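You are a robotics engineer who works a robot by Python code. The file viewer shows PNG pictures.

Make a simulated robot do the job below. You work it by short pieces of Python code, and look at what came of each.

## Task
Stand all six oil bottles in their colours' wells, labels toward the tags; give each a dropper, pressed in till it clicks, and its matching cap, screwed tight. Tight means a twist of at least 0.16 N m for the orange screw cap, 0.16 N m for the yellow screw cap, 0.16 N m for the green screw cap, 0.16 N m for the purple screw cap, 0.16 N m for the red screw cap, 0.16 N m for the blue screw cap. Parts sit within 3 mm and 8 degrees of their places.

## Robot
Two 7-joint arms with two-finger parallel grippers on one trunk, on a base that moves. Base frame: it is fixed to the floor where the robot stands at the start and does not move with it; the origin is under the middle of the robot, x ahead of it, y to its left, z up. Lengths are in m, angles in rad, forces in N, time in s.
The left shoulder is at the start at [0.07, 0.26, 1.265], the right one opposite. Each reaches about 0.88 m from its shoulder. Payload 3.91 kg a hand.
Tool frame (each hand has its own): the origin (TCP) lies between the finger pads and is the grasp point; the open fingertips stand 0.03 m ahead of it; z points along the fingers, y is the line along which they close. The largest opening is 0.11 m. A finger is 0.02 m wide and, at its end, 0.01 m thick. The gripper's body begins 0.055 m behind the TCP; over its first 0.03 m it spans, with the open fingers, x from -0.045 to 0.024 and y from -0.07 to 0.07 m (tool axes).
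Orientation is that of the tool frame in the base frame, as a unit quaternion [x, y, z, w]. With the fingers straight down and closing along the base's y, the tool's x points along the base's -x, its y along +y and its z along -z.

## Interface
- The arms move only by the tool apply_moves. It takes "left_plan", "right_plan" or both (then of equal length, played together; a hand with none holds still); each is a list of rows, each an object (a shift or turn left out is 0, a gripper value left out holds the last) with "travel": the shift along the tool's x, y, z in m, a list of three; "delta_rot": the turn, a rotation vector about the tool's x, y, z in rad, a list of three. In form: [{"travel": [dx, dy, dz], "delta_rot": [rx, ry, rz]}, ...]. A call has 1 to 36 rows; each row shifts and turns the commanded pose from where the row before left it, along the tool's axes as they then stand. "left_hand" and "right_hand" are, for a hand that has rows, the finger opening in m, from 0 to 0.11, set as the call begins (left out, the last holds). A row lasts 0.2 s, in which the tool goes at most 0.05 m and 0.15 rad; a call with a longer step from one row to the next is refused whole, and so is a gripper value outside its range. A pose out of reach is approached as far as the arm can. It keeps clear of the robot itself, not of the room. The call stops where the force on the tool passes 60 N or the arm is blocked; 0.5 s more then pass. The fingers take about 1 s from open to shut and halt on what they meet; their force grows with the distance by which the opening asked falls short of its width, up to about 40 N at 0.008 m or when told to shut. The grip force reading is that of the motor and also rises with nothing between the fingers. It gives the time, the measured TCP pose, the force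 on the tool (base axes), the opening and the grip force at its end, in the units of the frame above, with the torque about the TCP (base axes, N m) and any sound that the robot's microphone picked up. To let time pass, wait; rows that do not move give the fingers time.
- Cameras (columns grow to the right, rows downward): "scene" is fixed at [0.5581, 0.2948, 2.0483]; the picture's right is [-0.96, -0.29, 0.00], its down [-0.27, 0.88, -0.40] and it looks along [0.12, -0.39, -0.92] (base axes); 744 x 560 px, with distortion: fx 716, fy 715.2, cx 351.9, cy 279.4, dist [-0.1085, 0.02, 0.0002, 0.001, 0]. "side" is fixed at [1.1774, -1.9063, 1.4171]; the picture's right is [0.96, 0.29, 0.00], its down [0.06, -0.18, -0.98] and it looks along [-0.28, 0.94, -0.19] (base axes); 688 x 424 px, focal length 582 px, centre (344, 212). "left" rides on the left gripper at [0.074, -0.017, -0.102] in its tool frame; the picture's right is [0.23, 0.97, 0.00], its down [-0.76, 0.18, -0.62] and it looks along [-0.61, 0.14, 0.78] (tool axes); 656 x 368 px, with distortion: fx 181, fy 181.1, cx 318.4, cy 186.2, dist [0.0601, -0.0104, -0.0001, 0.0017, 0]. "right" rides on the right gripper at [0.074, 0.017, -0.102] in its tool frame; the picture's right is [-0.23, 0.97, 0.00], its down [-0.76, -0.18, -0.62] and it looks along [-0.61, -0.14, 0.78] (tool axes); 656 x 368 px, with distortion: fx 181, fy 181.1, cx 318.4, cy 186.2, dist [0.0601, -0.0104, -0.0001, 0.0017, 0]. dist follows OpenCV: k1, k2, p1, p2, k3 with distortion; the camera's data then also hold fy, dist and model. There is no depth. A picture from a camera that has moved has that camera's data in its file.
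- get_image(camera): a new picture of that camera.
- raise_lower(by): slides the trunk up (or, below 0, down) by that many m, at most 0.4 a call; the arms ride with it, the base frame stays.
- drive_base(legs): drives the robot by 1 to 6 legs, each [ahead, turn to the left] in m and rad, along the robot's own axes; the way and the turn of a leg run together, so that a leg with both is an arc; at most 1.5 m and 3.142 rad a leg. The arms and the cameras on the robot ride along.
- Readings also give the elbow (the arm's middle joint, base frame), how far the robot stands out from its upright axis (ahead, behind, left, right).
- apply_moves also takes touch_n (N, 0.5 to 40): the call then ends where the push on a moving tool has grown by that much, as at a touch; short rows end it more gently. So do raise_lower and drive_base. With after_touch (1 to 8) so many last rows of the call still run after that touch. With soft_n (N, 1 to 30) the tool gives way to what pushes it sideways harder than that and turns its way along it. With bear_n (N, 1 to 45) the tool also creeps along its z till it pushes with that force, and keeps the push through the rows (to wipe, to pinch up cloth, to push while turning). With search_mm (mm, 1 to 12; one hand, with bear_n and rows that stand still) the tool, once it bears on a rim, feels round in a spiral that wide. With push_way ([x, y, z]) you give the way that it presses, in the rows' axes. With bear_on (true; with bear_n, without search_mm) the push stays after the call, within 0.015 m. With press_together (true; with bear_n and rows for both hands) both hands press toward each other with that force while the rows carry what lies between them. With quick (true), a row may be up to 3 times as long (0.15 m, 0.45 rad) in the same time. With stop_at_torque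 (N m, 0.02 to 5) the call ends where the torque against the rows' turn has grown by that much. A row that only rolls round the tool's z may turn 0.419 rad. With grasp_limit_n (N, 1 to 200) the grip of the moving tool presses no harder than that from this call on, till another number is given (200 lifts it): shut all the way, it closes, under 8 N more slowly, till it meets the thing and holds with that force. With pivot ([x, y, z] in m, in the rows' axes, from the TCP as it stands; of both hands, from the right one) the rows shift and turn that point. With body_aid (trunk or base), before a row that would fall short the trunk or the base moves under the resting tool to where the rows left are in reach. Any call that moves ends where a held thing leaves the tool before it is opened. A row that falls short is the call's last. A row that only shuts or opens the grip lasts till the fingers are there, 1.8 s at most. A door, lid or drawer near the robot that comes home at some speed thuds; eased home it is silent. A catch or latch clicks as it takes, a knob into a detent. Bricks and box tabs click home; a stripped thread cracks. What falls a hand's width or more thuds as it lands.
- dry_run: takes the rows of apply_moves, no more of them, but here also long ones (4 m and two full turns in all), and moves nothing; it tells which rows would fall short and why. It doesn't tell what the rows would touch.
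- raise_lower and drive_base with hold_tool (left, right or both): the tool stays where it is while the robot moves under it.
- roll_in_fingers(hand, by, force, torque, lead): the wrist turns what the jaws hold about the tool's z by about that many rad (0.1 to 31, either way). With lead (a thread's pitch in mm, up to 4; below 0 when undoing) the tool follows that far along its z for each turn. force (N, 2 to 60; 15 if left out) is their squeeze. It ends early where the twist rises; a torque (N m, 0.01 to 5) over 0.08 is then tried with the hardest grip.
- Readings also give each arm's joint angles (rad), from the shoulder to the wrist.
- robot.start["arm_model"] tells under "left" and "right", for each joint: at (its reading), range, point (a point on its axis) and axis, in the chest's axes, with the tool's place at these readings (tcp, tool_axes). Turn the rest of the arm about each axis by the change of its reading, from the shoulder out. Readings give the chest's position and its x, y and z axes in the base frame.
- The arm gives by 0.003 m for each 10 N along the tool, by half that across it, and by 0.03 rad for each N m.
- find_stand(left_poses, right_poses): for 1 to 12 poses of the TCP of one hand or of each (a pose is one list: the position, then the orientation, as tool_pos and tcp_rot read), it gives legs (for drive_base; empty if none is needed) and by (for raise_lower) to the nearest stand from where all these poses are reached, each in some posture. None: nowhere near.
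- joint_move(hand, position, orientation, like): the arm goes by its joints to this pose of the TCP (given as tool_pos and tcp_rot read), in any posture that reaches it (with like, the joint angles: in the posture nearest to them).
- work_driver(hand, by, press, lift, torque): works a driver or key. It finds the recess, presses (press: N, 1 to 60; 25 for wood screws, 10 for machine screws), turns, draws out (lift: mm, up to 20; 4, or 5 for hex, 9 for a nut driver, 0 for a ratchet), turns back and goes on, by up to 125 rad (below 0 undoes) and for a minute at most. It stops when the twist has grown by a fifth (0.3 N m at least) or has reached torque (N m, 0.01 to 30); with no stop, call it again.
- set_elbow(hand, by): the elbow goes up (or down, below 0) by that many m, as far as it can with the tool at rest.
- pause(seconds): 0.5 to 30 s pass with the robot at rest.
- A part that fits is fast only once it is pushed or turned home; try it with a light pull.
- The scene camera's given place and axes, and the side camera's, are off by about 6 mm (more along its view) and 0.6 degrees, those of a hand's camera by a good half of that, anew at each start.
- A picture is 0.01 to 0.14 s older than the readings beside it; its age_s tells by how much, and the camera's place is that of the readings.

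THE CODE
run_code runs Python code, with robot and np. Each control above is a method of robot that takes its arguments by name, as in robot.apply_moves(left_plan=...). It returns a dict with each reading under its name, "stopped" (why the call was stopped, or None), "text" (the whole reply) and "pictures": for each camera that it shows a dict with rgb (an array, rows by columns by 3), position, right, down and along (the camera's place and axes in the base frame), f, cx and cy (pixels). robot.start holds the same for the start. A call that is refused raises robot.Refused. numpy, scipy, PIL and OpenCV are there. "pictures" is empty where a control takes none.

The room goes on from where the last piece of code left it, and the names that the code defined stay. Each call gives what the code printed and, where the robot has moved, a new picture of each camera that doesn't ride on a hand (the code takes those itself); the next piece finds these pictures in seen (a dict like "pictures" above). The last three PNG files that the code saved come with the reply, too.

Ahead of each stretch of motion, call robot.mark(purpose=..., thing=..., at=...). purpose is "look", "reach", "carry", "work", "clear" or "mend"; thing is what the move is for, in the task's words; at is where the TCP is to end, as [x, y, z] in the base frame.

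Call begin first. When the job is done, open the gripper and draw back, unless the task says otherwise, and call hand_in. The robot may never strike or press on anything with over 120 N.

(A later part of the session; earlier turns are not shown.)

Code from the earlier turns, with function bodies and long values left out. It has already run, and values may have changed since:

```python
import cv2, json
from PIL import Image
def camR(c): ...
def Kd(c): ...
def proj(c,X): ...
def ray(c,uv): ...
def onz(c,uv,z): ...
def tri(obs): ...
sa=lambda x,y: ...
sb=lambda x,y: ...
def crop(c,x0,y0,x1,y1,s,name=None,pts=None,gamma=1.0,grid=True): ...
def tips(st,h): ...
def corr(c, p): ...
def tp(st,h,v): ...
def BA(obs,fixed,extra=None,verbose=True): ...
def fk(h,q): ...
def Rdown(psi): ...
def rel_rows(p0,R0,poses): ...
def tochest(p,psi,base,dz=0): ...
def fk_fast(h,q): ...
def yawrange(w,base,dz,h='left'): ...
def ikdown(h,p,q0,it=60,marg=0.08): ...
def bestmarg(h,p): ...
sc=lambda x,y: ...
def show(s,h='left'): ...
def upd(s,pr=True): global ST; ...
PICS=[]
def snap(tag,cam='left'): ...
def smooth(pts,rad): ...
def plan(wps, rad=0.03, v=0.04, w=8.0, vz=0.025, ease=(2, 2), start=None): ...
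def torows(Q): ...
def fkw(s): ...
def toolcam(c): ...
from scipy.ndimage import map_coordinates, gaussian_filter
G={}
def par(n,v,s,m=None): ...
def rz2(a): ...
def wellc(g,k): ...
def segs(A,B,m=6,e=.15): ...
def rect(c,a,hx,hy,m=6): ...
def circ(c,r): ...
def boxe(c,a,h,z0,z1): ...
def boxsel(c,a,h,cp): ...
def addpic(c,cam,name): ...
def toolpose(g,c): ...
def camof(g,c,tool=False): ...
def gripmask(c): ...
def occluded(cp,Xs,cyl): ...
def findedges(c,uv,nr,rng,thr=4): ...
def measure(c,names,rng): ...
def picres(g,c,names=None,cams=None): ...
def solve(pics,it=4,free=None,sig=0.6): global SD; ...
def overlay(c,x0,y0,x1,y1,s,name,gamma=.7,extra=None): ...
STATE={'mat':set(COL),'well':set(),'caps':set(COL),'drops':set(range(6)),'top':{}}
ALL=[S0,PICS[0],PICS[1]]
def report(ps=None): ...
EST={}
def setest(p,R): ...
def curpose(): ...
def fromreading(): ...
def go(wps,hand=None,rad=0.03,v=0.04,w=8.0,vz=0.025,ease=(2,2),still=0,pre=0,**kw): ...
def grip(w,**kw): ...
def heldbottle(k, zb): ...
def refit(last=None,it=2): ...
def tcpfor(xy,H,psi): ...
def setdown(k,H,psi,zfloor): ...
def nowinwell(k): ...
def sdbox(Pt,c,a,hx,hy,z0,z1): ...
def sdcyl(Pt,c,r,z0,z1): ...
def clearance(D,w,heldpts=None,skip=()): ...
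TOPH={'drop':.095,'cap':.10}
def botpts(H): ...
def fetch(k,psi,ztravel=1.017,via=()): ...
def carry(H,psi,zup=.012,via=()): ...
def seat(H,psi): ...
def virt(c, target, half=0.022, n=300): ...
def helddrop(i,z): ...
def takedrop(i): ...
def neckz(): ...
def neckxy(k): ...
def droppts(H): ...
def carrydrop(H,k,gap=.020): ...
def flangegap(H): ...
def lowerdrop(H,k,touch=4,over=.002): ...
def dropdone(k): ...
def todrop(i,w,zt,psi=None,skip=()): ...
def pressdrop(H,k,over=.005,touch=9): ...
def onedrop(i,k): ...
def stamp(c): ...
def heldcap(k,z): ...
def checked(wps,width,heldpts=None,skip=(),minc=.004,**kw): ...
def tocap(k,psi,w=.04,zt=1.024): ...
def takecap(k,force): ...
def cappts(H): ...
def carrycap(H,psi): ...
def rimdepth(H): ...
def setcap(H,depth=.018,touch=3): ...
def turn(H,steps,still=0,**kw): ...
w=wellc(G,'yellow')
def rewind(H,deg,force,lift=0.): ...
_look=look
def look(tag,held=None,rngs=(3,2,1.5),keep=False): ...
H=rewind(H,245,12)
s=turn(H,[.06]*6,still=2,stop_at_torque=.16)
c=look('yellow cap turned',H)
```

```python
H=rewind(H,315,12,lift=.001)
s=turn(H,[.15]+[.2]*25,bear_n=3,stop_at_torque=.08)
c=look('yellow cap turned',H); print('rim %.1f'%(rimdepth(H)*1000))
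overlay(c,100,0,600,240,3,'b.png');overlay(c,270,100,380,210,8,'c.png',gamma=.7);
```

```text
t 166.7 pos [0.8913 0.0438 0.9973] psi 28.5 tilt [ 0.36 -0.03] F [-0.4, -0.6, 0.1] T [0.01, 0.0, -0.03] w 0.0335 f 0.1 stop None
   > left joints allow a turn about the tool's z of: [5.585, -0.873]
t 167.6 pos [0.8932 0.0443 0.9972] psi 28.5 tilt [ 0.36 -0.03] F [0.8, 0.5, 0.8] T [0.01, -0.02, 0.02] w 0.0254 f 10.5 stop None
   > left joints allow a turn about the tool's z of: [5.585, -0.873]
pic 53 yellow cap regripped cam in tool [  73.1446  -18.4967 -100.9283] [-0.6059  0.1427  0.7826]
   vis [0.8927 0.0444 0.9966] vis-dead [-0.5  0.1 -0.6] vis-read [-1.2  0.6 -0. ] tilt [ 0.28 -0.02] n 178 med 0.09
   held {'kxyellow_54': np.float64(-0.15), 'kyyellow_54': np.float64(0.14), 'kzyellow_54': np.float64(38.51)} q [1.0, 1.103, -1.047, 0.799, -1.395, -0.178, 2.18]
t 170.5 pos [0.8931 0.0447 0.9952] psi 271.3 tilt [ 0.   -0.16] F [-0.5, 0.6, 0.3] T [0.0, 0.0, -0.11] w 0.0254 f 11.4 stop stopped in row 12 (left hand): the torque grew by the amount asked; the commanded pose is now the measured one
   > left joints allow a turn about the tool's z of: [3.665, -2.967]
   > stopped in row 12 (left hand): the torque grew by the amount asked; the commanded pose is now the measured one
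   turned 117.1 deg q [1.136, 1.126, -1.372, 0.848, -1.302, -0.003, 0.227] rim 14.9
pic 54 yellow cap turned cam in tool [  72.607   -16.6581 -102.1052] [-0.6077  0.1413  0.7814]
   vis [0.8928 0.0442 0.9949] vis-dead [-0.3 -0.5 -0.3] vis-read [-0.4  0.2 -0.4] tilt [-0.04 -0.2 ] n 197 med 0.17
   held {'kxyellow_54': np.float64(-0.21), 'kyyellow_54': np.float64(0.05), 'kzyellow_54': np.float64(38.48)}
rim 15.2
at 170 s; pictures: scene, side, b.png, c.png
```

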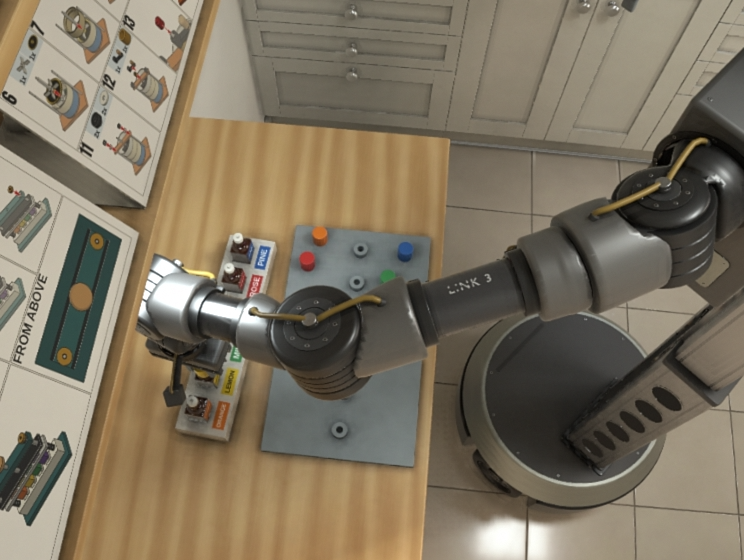

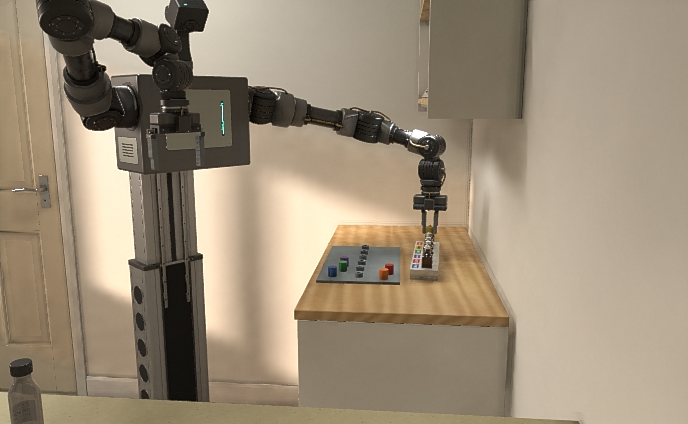

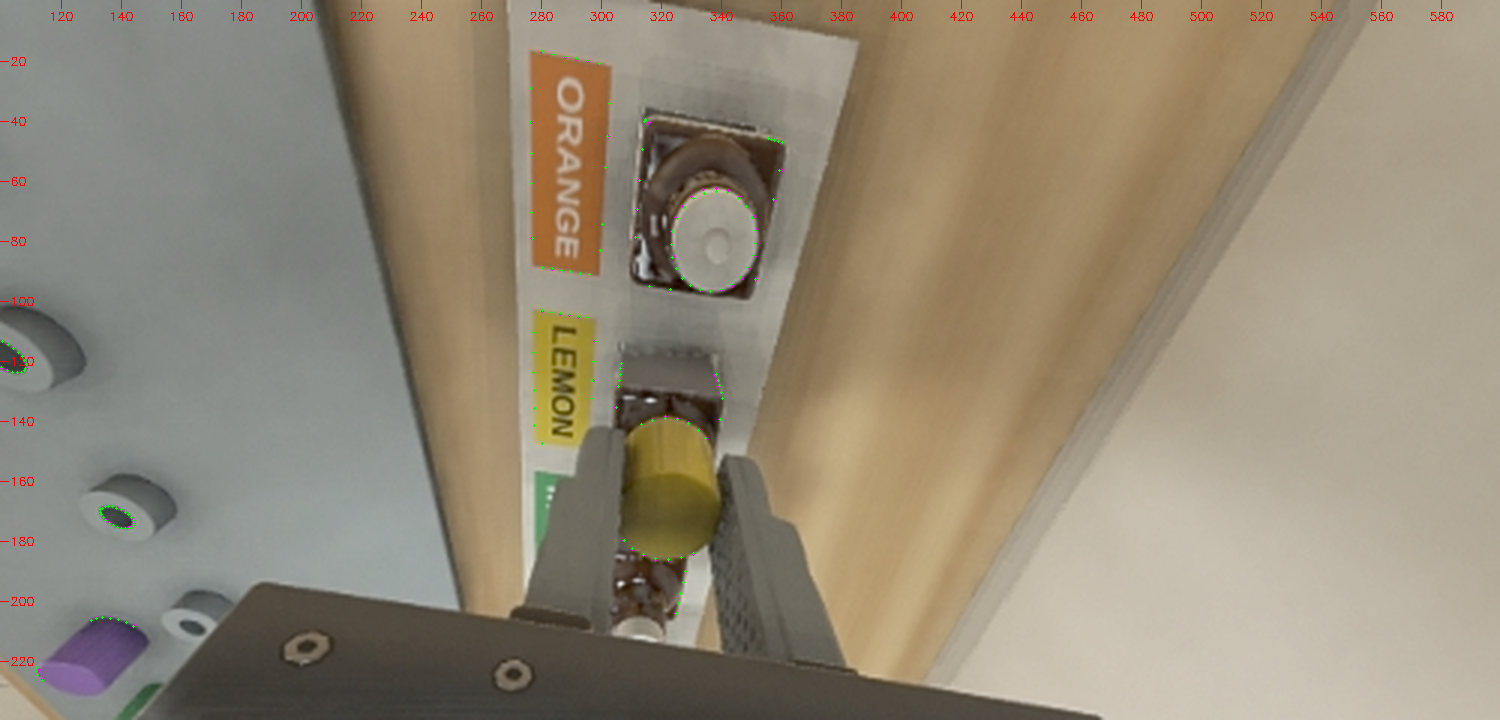

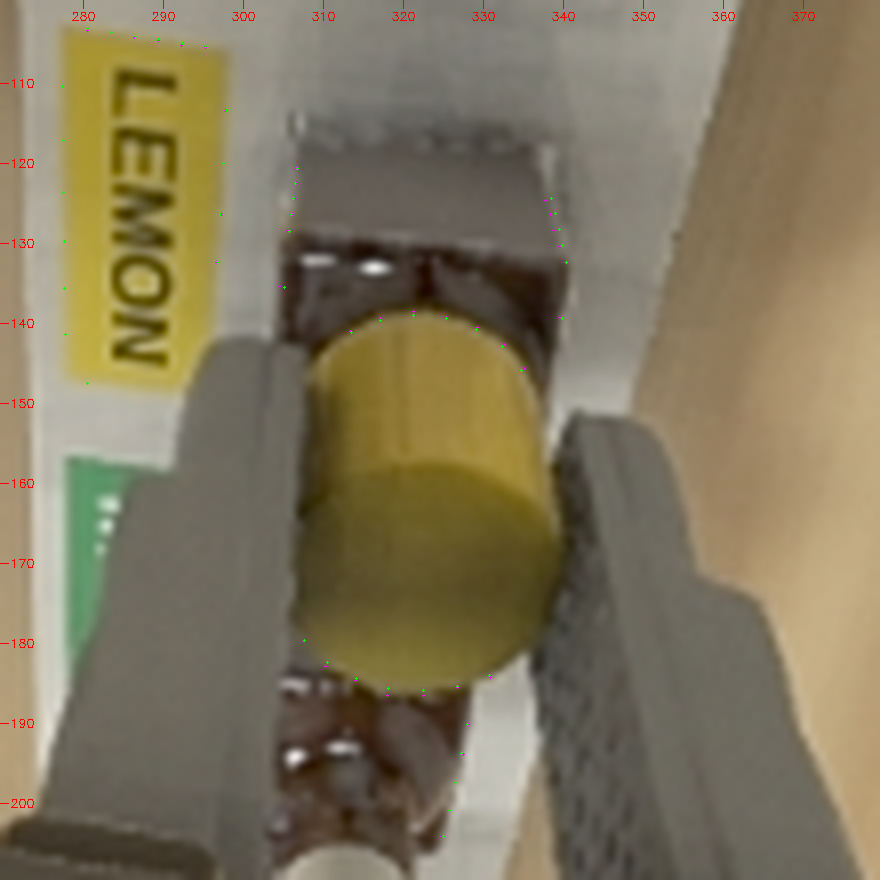

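```python
s=turn(H,[.03]*3,still=3,stop_at_torque=.45)
```

```text
t 171.7 pos [0.8933 0.0449 0.9952] psi 266.6 tilt [-0.09 -0.24] F [-0.7, -0.2, 1.3] T [-0.01, 0.01, 0.02] w 0.0254 f 10.1 stop None
   > left joints allow a turn about the tool's z of: [3.491, -2.967]
   turned 4.7 deg q [1.143, 1.124, -1.388, 0.845, -1.299, 0.005, 0.143] rim 14.8
at 172 s; pictures: scene, side
```

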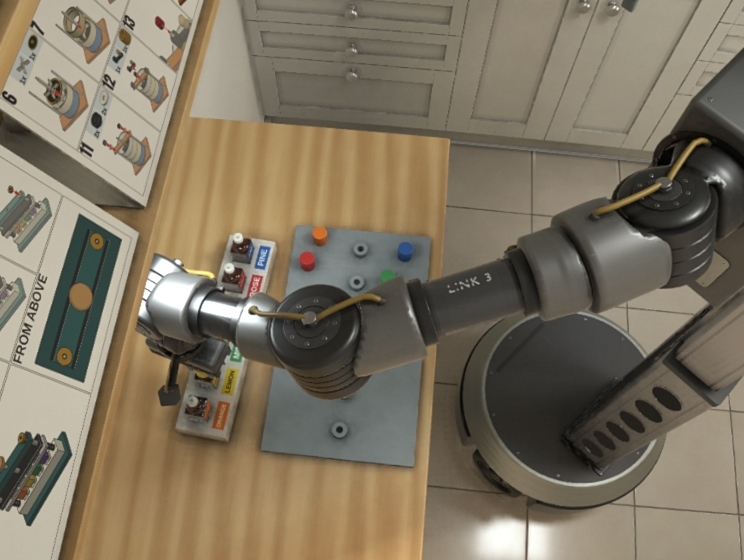

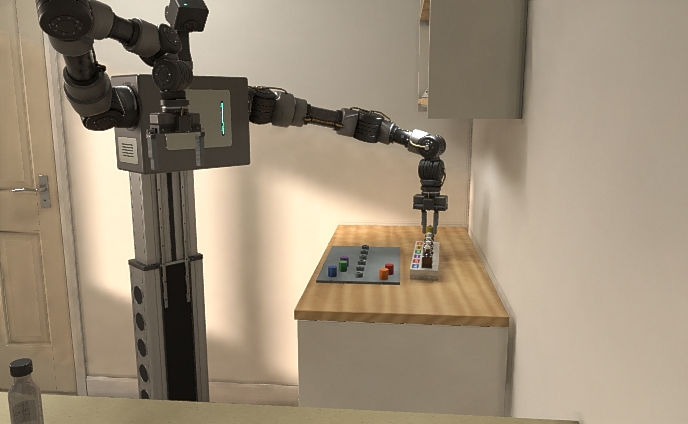

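```python
def ortho(c,ctr,z,half=.032,n=400,gamma=.6):
    cm=camof(G,c); a=np.linspace(-half,half,n); R=rz2(G['ryaw'])
    Pp=np.r_[ctr[:2],z]+a[None,:,None]*(-R[:,1])+a[:,None,None]*(-R[:,0])
    uv=proj(cm,Pp.reshape(-1,3)).reshape(n,n,2).astype(np.float32)
    im=cv2.remap(c['rgb'],uv[...,0],uv[...,1],cv2.INTER_CUBIC); im=(255*(im/255.)**gamma).astype(np.uint8)
    q=lambda v:int(round((v+half)/(2*half)*(n-1)))
    for s1 in(-.015,.015):
        for s2 in(-.015,.015): cv2.circle(im,(q(s1),q(s2)),2,(0,255,0),-1)
    return im
c=look('yellow cap turned',H); zs=G['rz']-G['wd']+G['bh']; w=wellc(G,'yellow')
s=turn(H,[.03]*5,still=3,stop_at_torque=.35)
c=look('yellow cap turned',H)
Image.fromarray(np.hstack([ortho(PICS[j],w,zs) for j in(53,54,55,56)])).save('a.png')
```

```text
pic 55 yellow cap turned cam in tool [  73.7451  -17.7662 -102.6939] [-0.6077  0.1424  0.7812]
   vis [0.8927 0.0445 0.9949] vis-dead [-0.6 -0.4 -0.3] vis-read [-0.2 -0.3 -0.7] tilt [-0.06 -0.26] n 176 med 0.15
   held {'kxyellow_54': np.float64(-0.16), 'kyyellow_54': np.float64(0.06), 'kzyellow_54': np.float64(38.5)}
t 174.2 pos [0.8933 0.0447 0.9952] psi 258.6 tilt [-0.18 -0.15] F [-0.7, 1.9, 1.0] T [0.07, 0.02, 0.15] w 0.0257 f 10.8 stop None
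   > left joints allow a turn about the tool's z of: [3.316, -3.142]
   turned 8.0 deg q [1.157, 1.121, -1.414, 0.841, -1.295, 0.017, 0.007] rim 14.9
pic 56 yellow cap turned cam in tool [  73.7623  -16.8836 -100.4865] [-0.6082  0.1412  0.7811]
   vis [0.8927 0.0443 0.9948] vis-dead [-0.6 -0.4 -0.4] vis-read [-0.6 -0.3  0.3] tilt [-0.22 -0.17] n 154 med 0.17
   held {'kxyellow_54': np.float64(-0.2), 'kyyellow_54': np.float64(0.1), 'kzyellow_54': np.float64(38.52)}
at 174 s; pictures: scene, side, a.png
```

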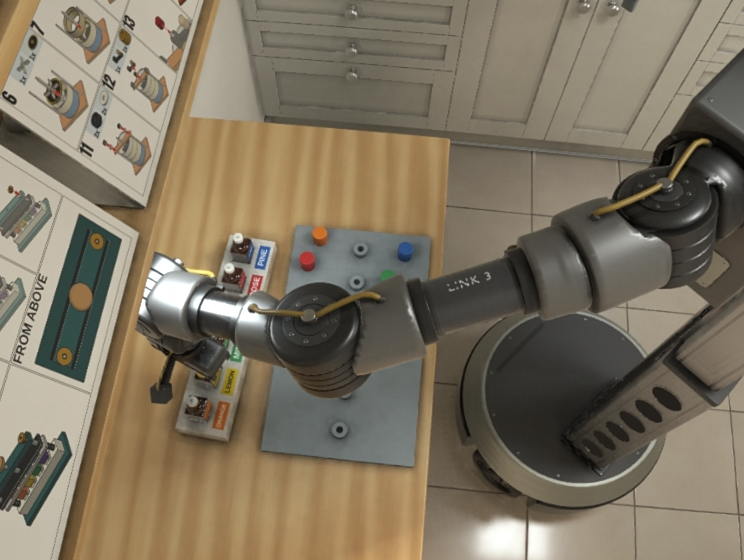

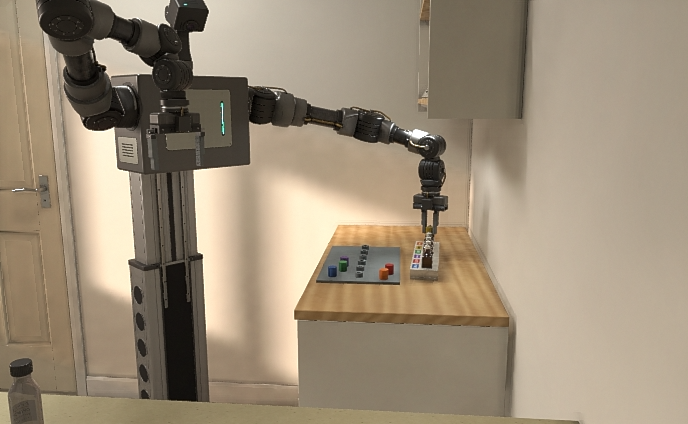

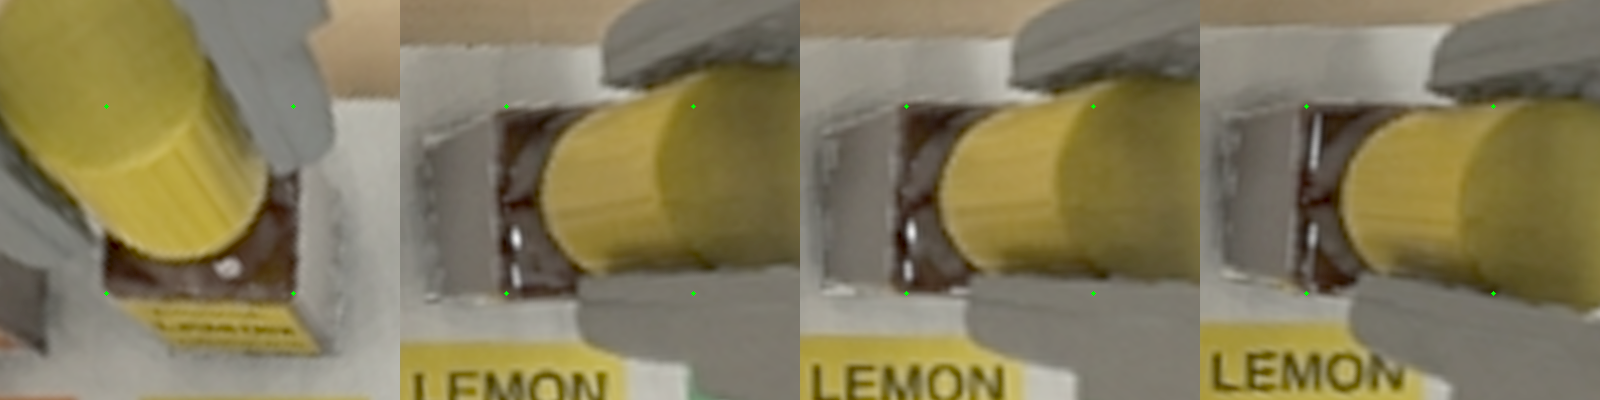

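```python
s=turn(H,[.03]*4,still=3,stop_at_torque=.2)
c=look('yellow cap turned',H)
def ribs(c,H,n=240):
    tc=camof(G,c,True); th=np.linspace(-1.1,.7,n); zz=np.linspace(.004,.024,40)
    Pp=np.stack([np.c_[G[H['par'][0]]+.013*np.cos(th),G[H['par'][1]]+.013*np.sin(th),np.full(n,G[H['par'][2]]-z)] for z in zz])
    uv=proj(tc,Pp.reshape(-1,3)).reshape(40,n,2).astype(np.float32); im=cv2.remap(c['rgb'],uv[...,0],uv[...,1],cv2.INTER_CUBIC).astype(float).mean(2)
    v=im.mean(0); v=v/gaussian_filter(v,10)-1; return np.degrees(th),v
import matplotlib; matplotlib.use('Agg'); import matplotlib.pyplot as plt
plt.figure(figsize=(12,6))
for n_,j in enumerate(range(53,58)):
    a,v=ribs(PICS[j],H); plt.plot(a,v+.08*n_,label=str(j))
plt.grid();plt.legend();plt.savefig('a.png');plt.close()
```

```text
t 175.7 pos [0.8934 0.0446 0.9952] psi 251.3 tilt [-0.28 -0.2 ] F [-2.8, -1.4, 0.6] T [0.01, 0.09, 0.15] w 0.0258 f 11.6 stop None
   > left joints allow a turn about the tool's z of: [3.142, -3.316]
   turned 7.2 deg q [1.168, 1.122, -1.436, 0.846, -1.286, 0.026, -0.112] rim 14.9
pic 57 yellow cap turned cam in tool [  73.2668  -16.6804 -101.6006] [-0.6052  0.1422  0.7833]
   vis [0.8927 0.0441 0.9943] vis-dead [-0.7 -0.5 -0.9] vis-read [-0.8 -0.2 -0.6] tilt [-0.25 -0.09] n 154 med 0.20
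   held {'kxyellow_54': np.float64(-0.15), 'kyyellow_54': np.float64(0.05), 'kzyellow_54': np.float64(38.51)}
Traceback (most recent call last):
  File "code44", line 9, in <module>
    import matplotlib; matplotlib.use('Agg'); import matplotlib.pyplot as plt
    ^^^^^^^^^^^^^^^^^
ModuleNotFoundError: No module named 'matplotlib'
at 176 s; pictures: scene, side
```

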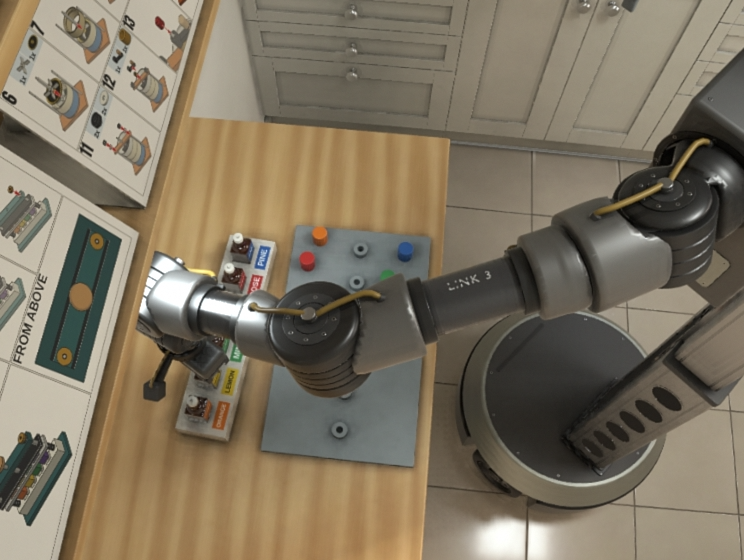

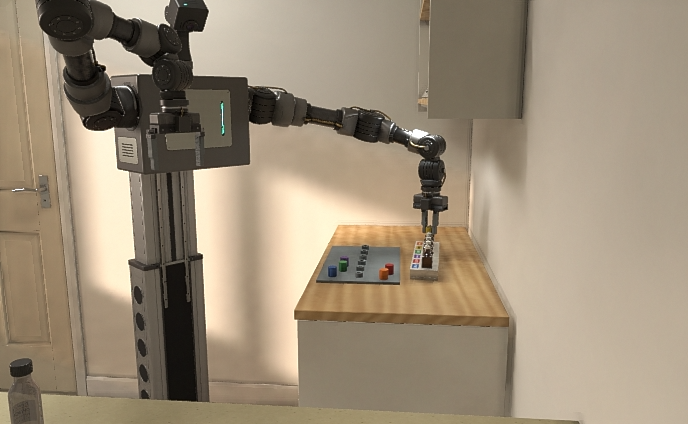

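```python
def ribplot(js,H,name):
    im=np.full((130*len(js)+40,1220,3),255,np.uint8)
    for n_,j in enumerate(js):
        a,v=ribs(PICS[j],H); x=((a-a[0])/(a[-1]-a[0])*1200+10); y=80+130*n_-v*900
        cv2.polylines(im,[np.c_[x,y].astype(np.int32)],False,(0,0,200),1); cv2.putText(im,str(j),(2,80+130*n_),0,.5,(255,0,0),1)
    for d in range(-60,41,10):
        x=int((d-a[0])/(a[-1]-a[0])*1200+10); cv2.line(im,(x,0),(x,im.shape[0]),(200,200,200),1); cv2.putText(im,str(d),(x,12),0,.4,(0,0,0),1)
    Image.fromarray(im).save(name)
ribplot(range(53,58),H,'a.png')
Image.fromarray(np.hstack([crop(PICS[j],303,132,343,192,8,None,gamma=.8,grid=False) for j in range(53,58)])).save('b.png')
```

```text
at 176 s; pictures: a.png, b.png
```

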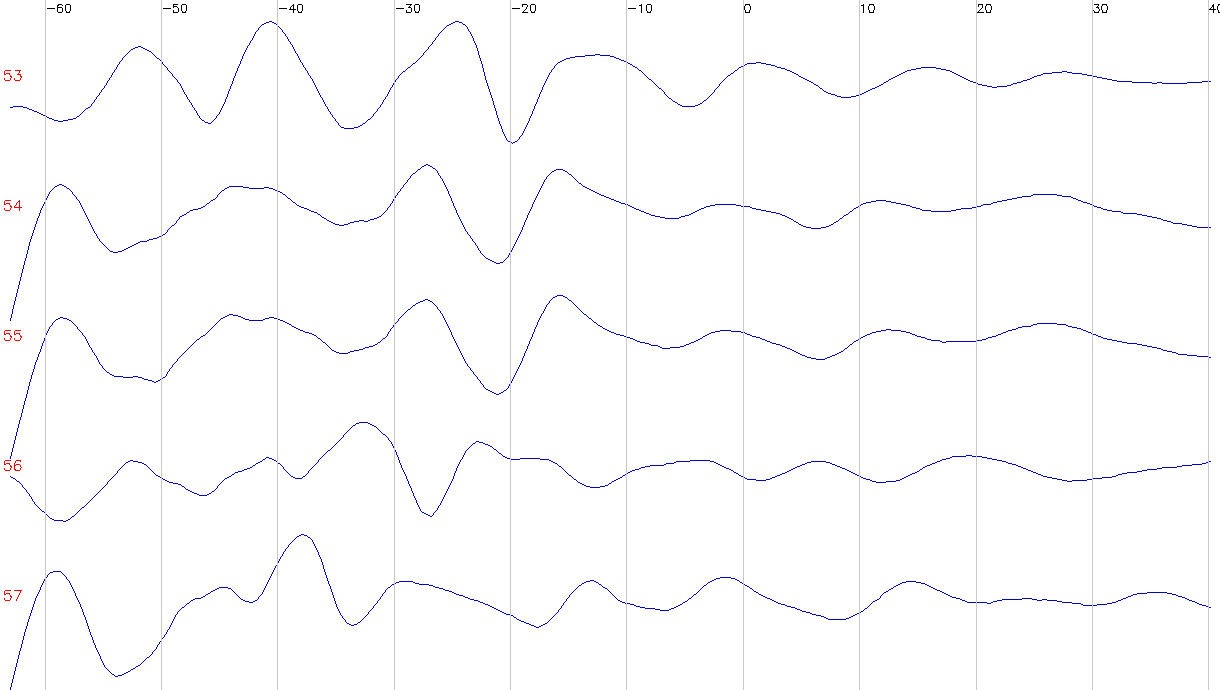

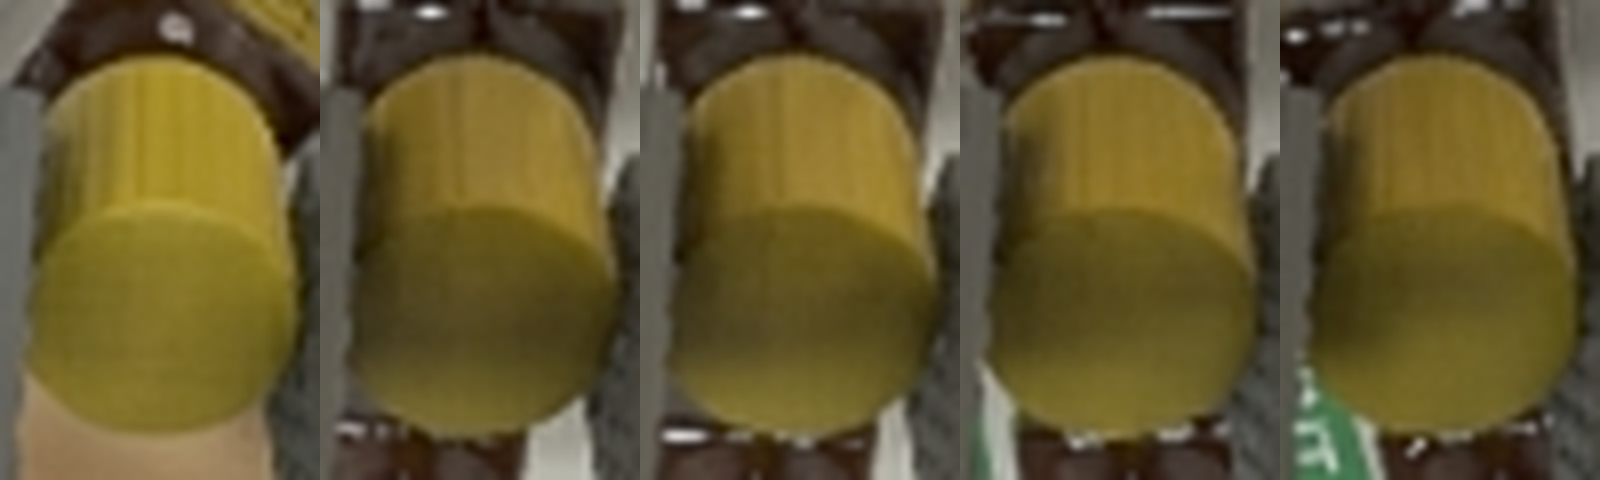

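```python
s=turn(H,[0]+[.05]*6,still=3,left_hand=0.0,grasp_limit_n=20,stop_at_torque=.25)
c=look('yellow cap tight',H)
ribplot(range(56,59),H,'a.png')
Image.fromarray(np.hstack([ortho(PICS[j],w,zs) for j in(56,57,58)])).save('b.png')
```

```text
t 178.2 pos [0.8936 0.0454 0.9954] psi 234.5 tilt [-0.15 -0.46] F [0.3, -0.2, 0.6] T [0.04, 0.06, 0.23] w 0.0252 f 18.2 stop None
   > left joints allow a turn about the tool's z of: [2.967, -3.491]
   turned 16.7 deg q [1.189, 1.126, -1.485, 0.853, -1.269, 0.056, -0.394] rim 14.7
pic 58 yellow cap tight cam in tool [  74.2658  -16.9127 -100.6475] [-0.6077  0.1405  0.7816]
   vis [0.893  0.0453 0.9948] vis-dead [-0.6 -0.1 -0.6] vis-read [-0.6 -0.3  0.1] tilt [-0.14 -0.46] n 111 med 0.13
   held {'kxyellow_54': np.float64(-1.06), 'kyyellow_54': np.float64(0.06), 'kzyellow_54': np.float64(38.5)}
at 178 s; pictures: scene, side, a.png, b.png
```

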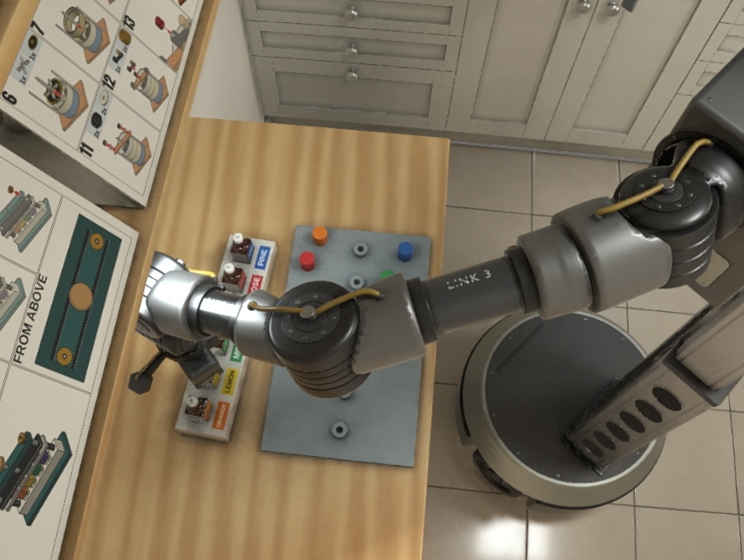

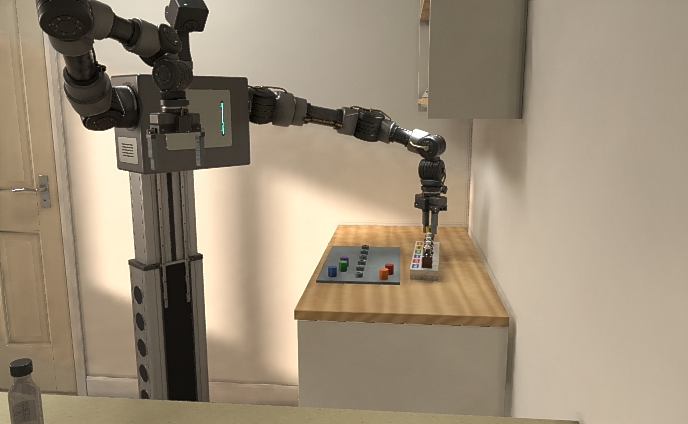

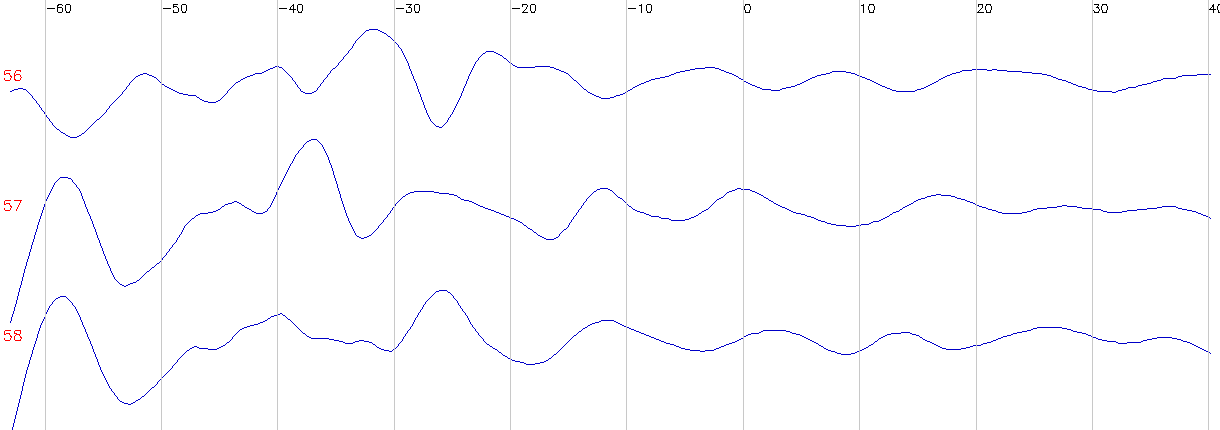

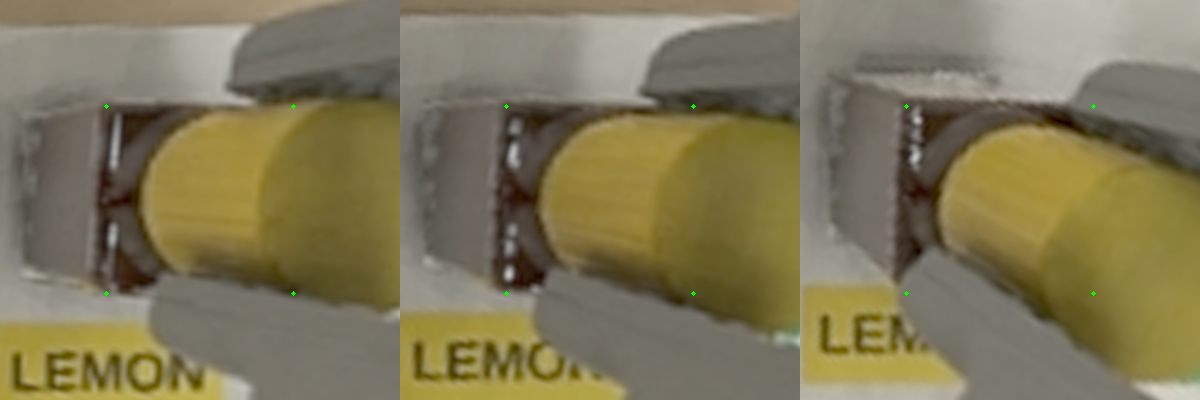

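```python
TOPH['cap']=.098; TIGHT={'yellow':.23}
def capdone(k):
    STATE['top'][k]='cap'
capdone('yellow')
PSMAX={'blue':379,'red':383,'purple':388,'green':395,'orange':412}
def fetchcap(k,frac=.5):
    a=curpose()[2]; psi=min(a+(PSMAX[k]-a)*frac,330)
    tocap(k,psi); H=takecap(k,21); c0=PICS[-1]
    c1=carrycap(H,PSMAX[k]); s,c2=setcap(H,depth=.013)
    Image.fromarray(np.hstack([overlay(c,270,100,380,210,4,None,gamma=.7) for c in(c0,c1,c2)])).save('cap_set.png')
    return H
H=fetchcap('purple')
overlay(PICS[-1],100,0,600,240,3,'b.png');
```

```text
clear [('wyellow', np.float64(6.5)), ('cappurple', np.float64(7.7)), ('wgreen', np.float64(12.3)), ('worange', np.float64(21.0))]
t 181.7 pos [ 0.6486 -0.1639  0.9513] psi 311.0 tilt [-0.01  0.26] F [0.1, 0.4, 0.4] T [-0.01, 0.03, 0.03] w 0.0406 f 0.0 stop None
   > left joints allow a turn about the tool's z of: [5.061, -0.873]
   rows 13 err mm [-2.4  3.  -0.1] elbow [0.6588, 0.0588, 1.291] q [0.991, 1.091, -1.56, 2.098, -1.25, -0.476, 2.14] chest z 1.4008
pic 59 over purple cap cam in tool [  71.9364  -17.0191 -102.1986] [-0.6085  0.141   0.781 ]
   vis [ 0.6488 -0.1646  0.9509] vis-dead [-2.2  2.2 -0.5] vis-read [-0.5  0.1 -0.5] tilt [0.   0.26] n 224 med 0.17
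   corr [ 2.2 -2.2]
   clear [('cappurple', np.float64(6.8)), ('drop2', np.float64(15.1)), ('capgreen', np.float64(23.2)), ('drop1', np.float64(42.1))]
t 182.8 pos [ 0.6514 -0.1659  0.9243] psi 310.7 tilt [-0.05 -0.1 ] F [-0.3, -0.2, 0.6] T [0.02, 0.0, 0.0] w 0.0406 f 0.0 stop None
   > left joints allow a turn about the tool's z of: [5.061, -0.873]
   rows 3 err mm [ 0.4  1.  -1.1] elbow [0.6581, 0.0568, 1.2723] q [0.951, 1.077, -1.56, 2.04, -1.19, -0.494, 2.077] chest z 1.3921
t 184.0 pos [ 0.6512 -0.1662  0.924 ] psi 310.7 tilt [-0.05 -0.1 ] F [-0.6, -0.1, 0.1] T [0.03, 0.01, 0.01] w 0.0258 f 18.1 stop None
   > left joints allow a turn about the tool's z of: [5.061, -0.873]
pic 60 grip purple cap cam in tool [  72.8493  -17.6342 -101.4289] [-0.6073  0.143   0.7814]
   vis [ 0.6516 -0.1664  0.9241] vis-dead [ 0.6  0.5 -1.3] vis-read [0.2 0.5 0.4] tilt [-0.01 -0.1 ] n 149 med 0.20
   held {'kxpurple': np.float64(-0.41), 'kypurple': np.float64(0.04), 'kzpurple': np.float64(36.22)}
   clear [('wpurple', np.float64(4.6)), ('drop2', np.float64(21.2)), ('capgreen', np.float64(22.4)), ('wred', np.float64(25.2))]
t 186.9 pos [ 0.9058 -0.0729  1.0263] psi 27.9 tilt [0.44 0.11] F [0.8, -0.4, -1.3] T [0.05, -0.01, 0.0] w 0.0258 f 18.6 stop None
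   > left joints allow a turn about the tool's z of: [5.934, -0.349]
   rows 12 err mm [ 0.1 -1.2  1.5] elbow [0.698, 0.0207, 1.3428] q [1.339, 1.018, -1.539, 1.063, -1.363, -0.031, 2.599] chest z 1.3921
pic 61 purple cap over bottle cam in tool [  73.7457  -17.9003 -101.1411] [-0.6054  0.1431  0.7828]
   vis [ 0.9061 -0.0729  1.0261] vis-dead [ 0.4 -1.2  1.3] vis-read [0.  0.3 0.3] tilt [0.36 0.08] n 276 med 0.12
   held {'kxpurple': np.float64(-0.48), 'kypurple': np.float64(0.03), 'kzpurple': np.float64(36.25)}
   corr [-0.5  1.2]
t 188.9 pos [ 0.9047 -0.0712  1.0019] psi 27.9 tilt [-0.22 -0.06] F [-0.4, -0.3, 0.1] T [0.01, -0.01, 0.0] w 0.0258 f 17.9 stop stopped in row 7 (left hand): the force on the tool changed by as much as was asked; the commanded pose now lies on the row's line, as far along as the tool got
   > left joints allow a turn about the tool's z of: [5.934, -0.524]
   > stopped in row 7 (left hand): the force on the tool changed by as much as was asked; the commanded pose now lies on the row's line, as far along as the tool got
   rows 7 err mm [-0.9  0.5  7.1] elbow [0.6993, 0.0134, 1.3328] q [1.311, 0.995, -1.597, 1.018, -1.288, 0.009, 2.585] chest z 1.3932
pic 62 purple cap set on cam in tool [ 72.2667 -18.7547 -99.2382] [-0.6079  0.1416  0.7813]
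   vis [ 0.9057 -0.0716  1.    ] vis-dead [ 1.  -0.4 -1.9] vis-read [-0.2  0.  -0.5] tilt [-0.16 -0.09] n 242 med 0.09
   held {'kxpurple': np.float64(-0.38), 'kypurple': np.float64(0.05), 'kzpurple': np.float64(36.22)}
   rim below the mouth mm 7.8 off [0.  0.1]
at 189 s; pictures: scene, side, cap_set.png, b.png
```

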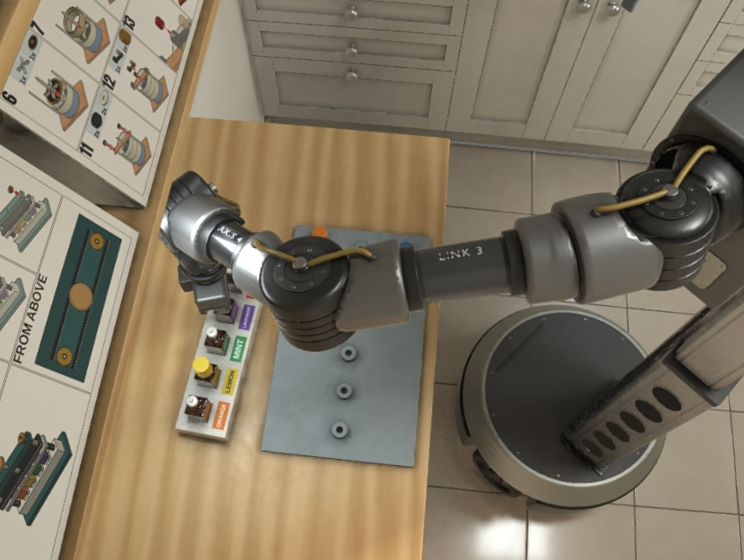

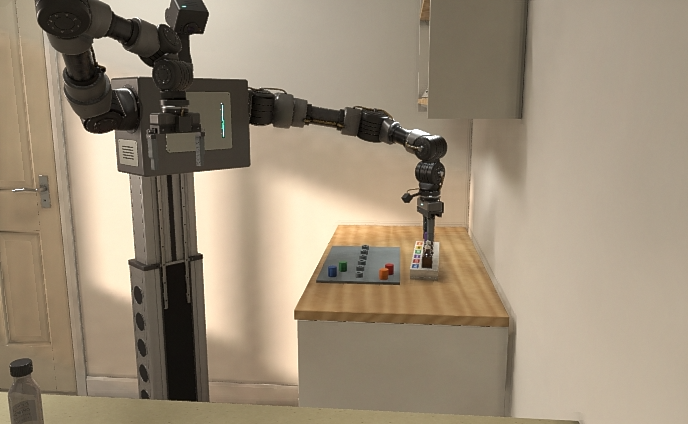

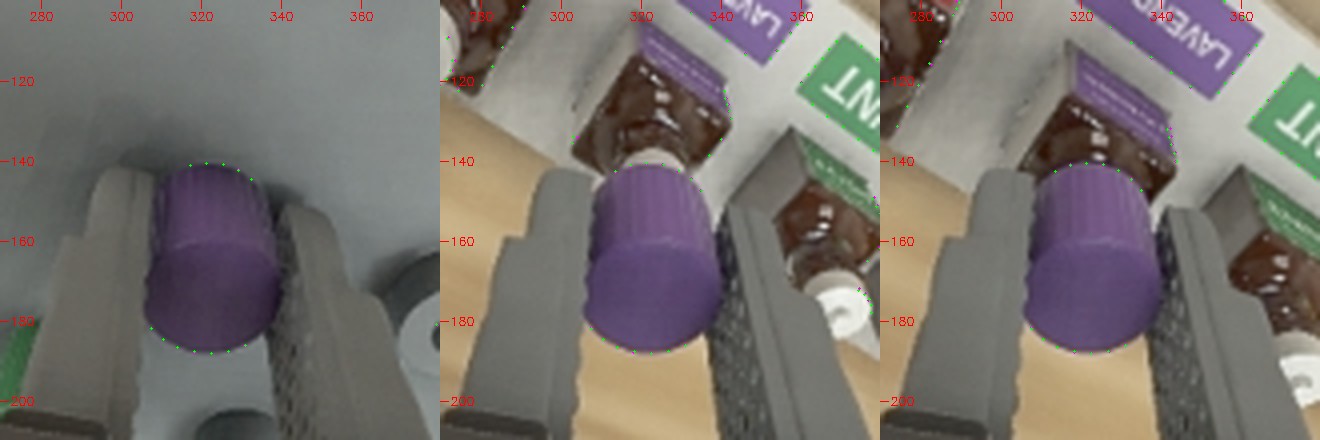

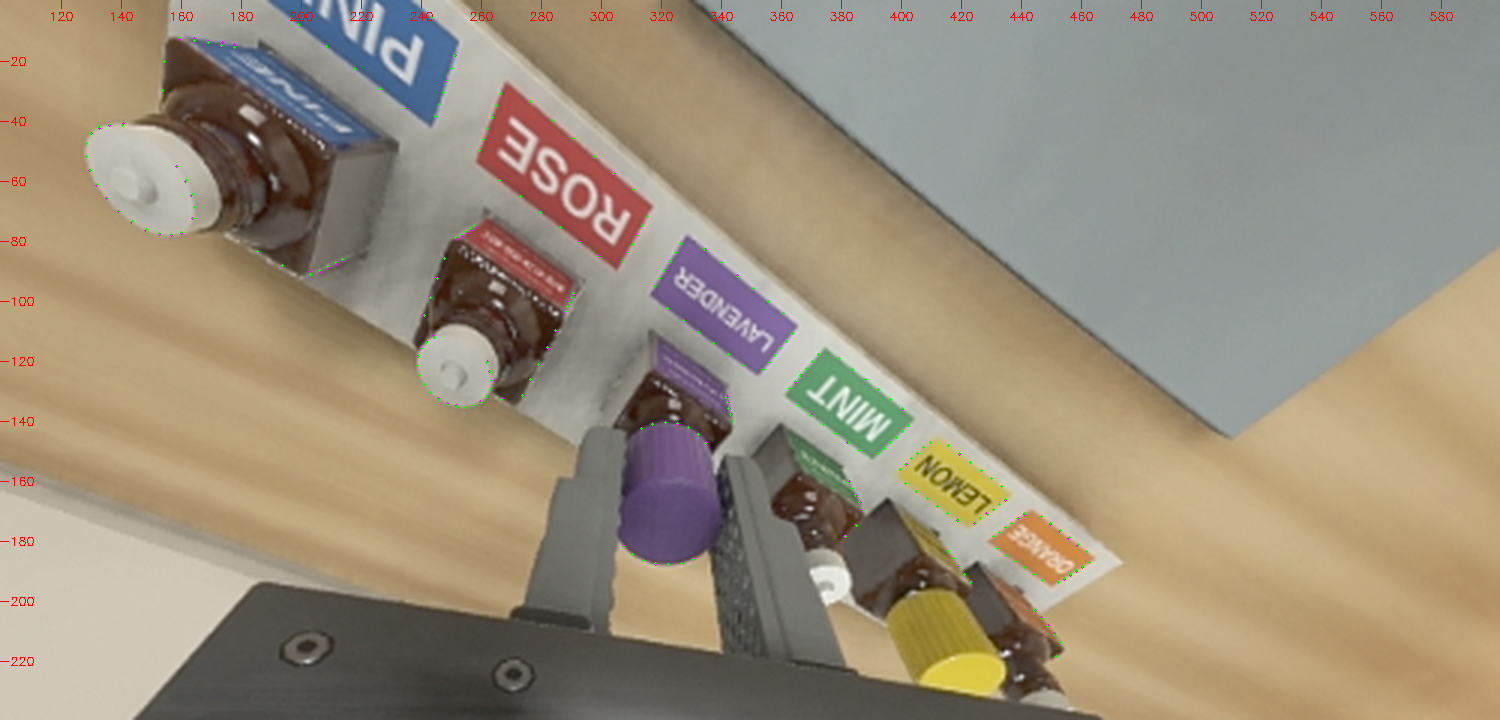

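```python
def fast(deg,mx=.33):
    r=np.radians(deg)-.3; n=int(np.ceil(r/mx)); return [.15]+[r/n]*n+[.15]
def screw(H,force=21,slow_from=665):
    k=H['k']; w=wellc(G,k); robot.mark(purpose='work',thing=k+' screw cap',at=[w[0],w[1],.995])
    tot=0; r0=rimdepth(H)
    for n_,deg in enumerate((280,275)):
        a0=curpose()[2]; s=turn(H,fast(deg),bear_n=3,stop_at_torque=.1); tot+=a0-curpose()[2]
        look(k+' cap turned',H); print('   total %.0f rim %.1f'%(tot,rimdepth(H)*1000))
        if s['stopped']: return H,s,tot
        assert rimdepth(H)-r0>tot/360*.003*.6
        H=rewind(H,275,force,lift=.0012)
    a0=curpose()[2]; r=np.radians(slow_from-tot); n=int(np.ceil((r-.3)/.3))
    s=turn(H,[.15]+[(r-.3)/n]*n+[.15]+[.08]*22,bear_n=3,stop_at_torque=.14); tot+=a0-curpose()[2]
    look(k+' cap turned',H); print('   total %.0f rim %.1f'%(tot,rimdepth(H)*1000))
    return H,s,tot
H,s,tot=screw(H)
```

```text
t 192.5 pos [ 0.9064 -0.0727  0.998 ] psi 108.0 tilt [0.23 0.12] F [1.3, -0.1, 2.6] T [-0.02, -0.09, 0.02] w 0.0258 f 18.3 stop None
   > left joints allow a turn about the tool's z of: [1.047, -5.411]
   turned 279.9 deg q [1.676, 0.92, -2.431, 1.176, -0.85, 0.33, -1.974] rim 9.8
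pic 63 purple cap turned cam in tool [  72.275   -17.0269 -101.879 ] [-0.6057  0.1408  0.7831]
   vis [ 0.9058 -0.0718  0.9978] vis-dead [-0.6  0.9 -0.2] vis-read [-0.4  0.1 -0. ] tilt [ 0.27 -0.03] n 242 med 0.20
   held {'kxpurple': np.float64(-0.37), 'kypurple': np.float64(0.1), 'kzpurple': np.float64(36.18)}
   total 280 rim 9.9
t 196.4 pos [ 0.9059 -0.0701  0.9984] psi 23.3 tilt [-0.11 -0.02] F [1.3, 0.4, -1.0] T [0.01, -0.02, -0.01] w 0.0339 f 0.0 stop None
   > left joints allow a turn about the tool's z of: [5.76, -0.524]
t 197.6 pos [ 0.9064 -0.071   0.999 ] psi 23.3 tilt [-0.22 -0.05] F [-0.1, 0.6, 0.7] T [-0.01, -0.02, 0.0] w 0.0255 f 19.0 stop None
   > left joints allow a turn about the tool's z of: [5.76, -0.524]
pic 64 purple cap regripped cam in tool [  74.153   -16.9135 -102.5239] [-0.6067  0.142   0.7822]
   vis [ 0.906  -0.071   0.9992] vis-dead [-0.4 -0.   0.2] vis-read [-0.3  0.  -0.1] tilt [-0.28 -0.03] n 258 med 0.11
   held {'kxpurple_65': np.float64(0.4), 'kypurple_65': np.float64(-0.03), 'kzpurple_65': np.float64(37.53)} q [1.22, 0.984, -1.401, 0.97, -1.361, -0.086, 2.436]
t 201.3 pos [ 0.9055 -0.0705  0.9969] psi 107.7 tilt [ 0.19 -0.14] F [2.1, -0.7, 1.2] T [-0.08, -0.15, -0.01] w 0.0255 f 19.0 stop None
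   > left joints allow a turn about the tool's z of: [1.047, -5.411]
   turned 275.5 deg q [1.574, 0.962, -2.19, 1.134, -0.997, 0.246, -2.087] rim 12.2
pic 65 purple cap turned cam in tool [  75.901   -17.4238 -101.1145] [-0.6085  0.1411  0.7809]
   vis [ 0.9054 -0.0708  0.997 ] vis-dead [-0.1 -0.3  0.1] vis-read [-0.7  0.4  0.6] tilt [ 0.21 -0.1 ] n 250 med 0.16
   held {'kxpurple_65': np.float64(0.44), 'kypurple_65': np.float64(0.1), 'kzpurple_65': np.float64(37.51)}
   total 555 rim 12.0
t 204.8 pos [ 0.9052 -0.0703  0.9971] psi 23.2 tilt [ 0.02 -0.11] F [0.2, 1.0, 0.1] T [0.0, 0.0, -0.01] w 0.0335 f 0.0 stop None
   > left joints allow a turn about the tool's z of: [5.76, -0.524]
t 205.8 pos [ 0.9053 -0.0706  0.9968] psi 22.7 tilt [0. 0.] F [1.1, 0.3, 0.0] T [0.03, -0.02, 0.06] w 0.0255 f 19.3 stop None
   > left joints allow a turn about the tool's z of: [5.76, -0.524]
pic 66 purple cap regripped cam in tool [  74.8023  -16.7994 -101.    ] [-0.6074  0.1404  0.7819]
   vis [ 0.9052 -0.0711  0.9969] vis-dead [-0.1 -0.5  0.1] vis-read [ 0.3 -0.3  0.6] tilt [ 0.01 -0.04] n 254 med 0.10
   held {'kxpurple_67': np.float64(-0.15), 'kypurple_67': np.float64(-0.05), 'kzpurple_67': np.float64(37.37)} q [1.201, 0.986, -1.37, 0.974, -1.363, -0.103, 2.424]
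t 209.9 pos [ 0.9064 -0.0701  0.9959] psi 232.8 tilt [-0.05 -0.15] F [0.1, 0.9, 1.8] T [-0.01, 0.01, -0.05] w 0.0255 f 19.4 stop stopped in row 18 (left hand): the torque grew by the amount asked; the commanded pose is now the measured one
   > left joints allow a turn about the tool's z of: [3.142, -3.142]
   > stopped in row 18 (left hand): the torque grew by the amount asked; the commanded pose is now the measured one
   turned 149.8 deg q [1.375, 0.986, -1.768, 1.03, -1.206, 0.091, -0.08] rim 13.0
pic 67 purple cap turned cam in tool [  74.482   -16.6907 -100.515 ] [-0.6064  0.1397  0.7828]
   vis [ 0.9063 -0.0702  0.995 ] vis-dead [-0.1 -0.1 -0.9] vis-read [-0.3 -0.3 -0.1] tilt [-0.01 -0.08] n 168 med 0.12
   held {'kxpurple_67': np.float64(-0.12), 'kypurple_67': np.float64(0.0), 'kzpurple_67': np.float64(37.35)}
   total 705 rim 13.9
at 210 s; pictures: scene, side
```

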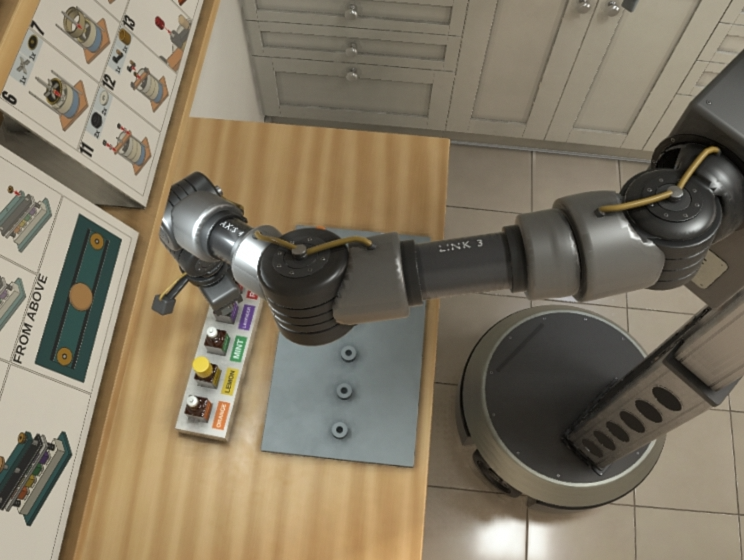

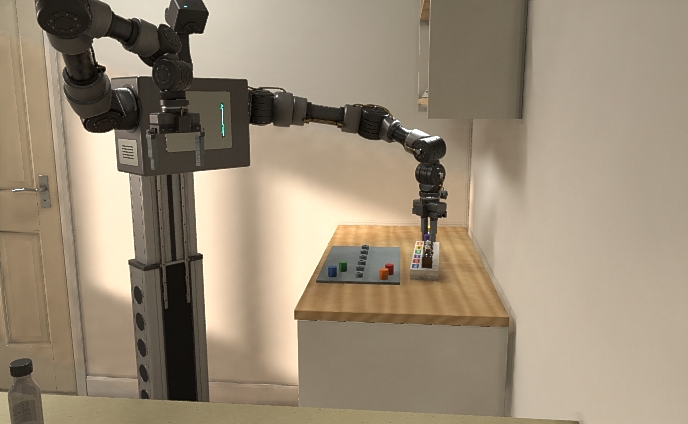

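```python
def tighten(H):
    s=turn(H,[.05]*6,still=2); look(H['k']+' cap tight',H)
    TIGHT[H['k']]=s['left_torque'][2]; return s
s=tighten(H); print(TIGHT)
w=wellc(G,'purple')
Image.fromarray(np.hstack([ortho(PICS[j],w,zs) for j in(-3,-2,-1)])).save('b.png')
```

```text
t 211.6 pos [ 0.9065 -0.0703  0.9958] psi 216.4 tilt [ 0.29 -0.15] F [1.5, 1.0, 0.7] T [0.02, 0.03, 0.27] w 0.0255 f 19.1 stop None
   > left joints allow a turn about the tool's z of: [2.967, -3.491]
   turned 16.3 deg q [1.398, 0.99, -1.813, 1.052, -1.18, 0.103, -0.34] rim 13.1
pic 68 purple cap tight cam in tool [  73.3161  -16.2303 -102.3965] [-0.6053  0.1407  0.7835]
   vis [ 0.9063 -0.0705  0.9952] vis-dead [-0.2 -0.2 -0.6] vis-read [-0.2  0.2 -0.7] tilt [ 0.36 -0.04] n 137 med 0.14
   held {'kxpurple_67': np.float64(-0.03), 'kypurple_67': np.float64(0.07), 'kzpurple_67': np.float64(37.38)}
{'yellow': 0.23, 'purple': 0.27}
at 212 s; pictures: scene, side, b.png
```

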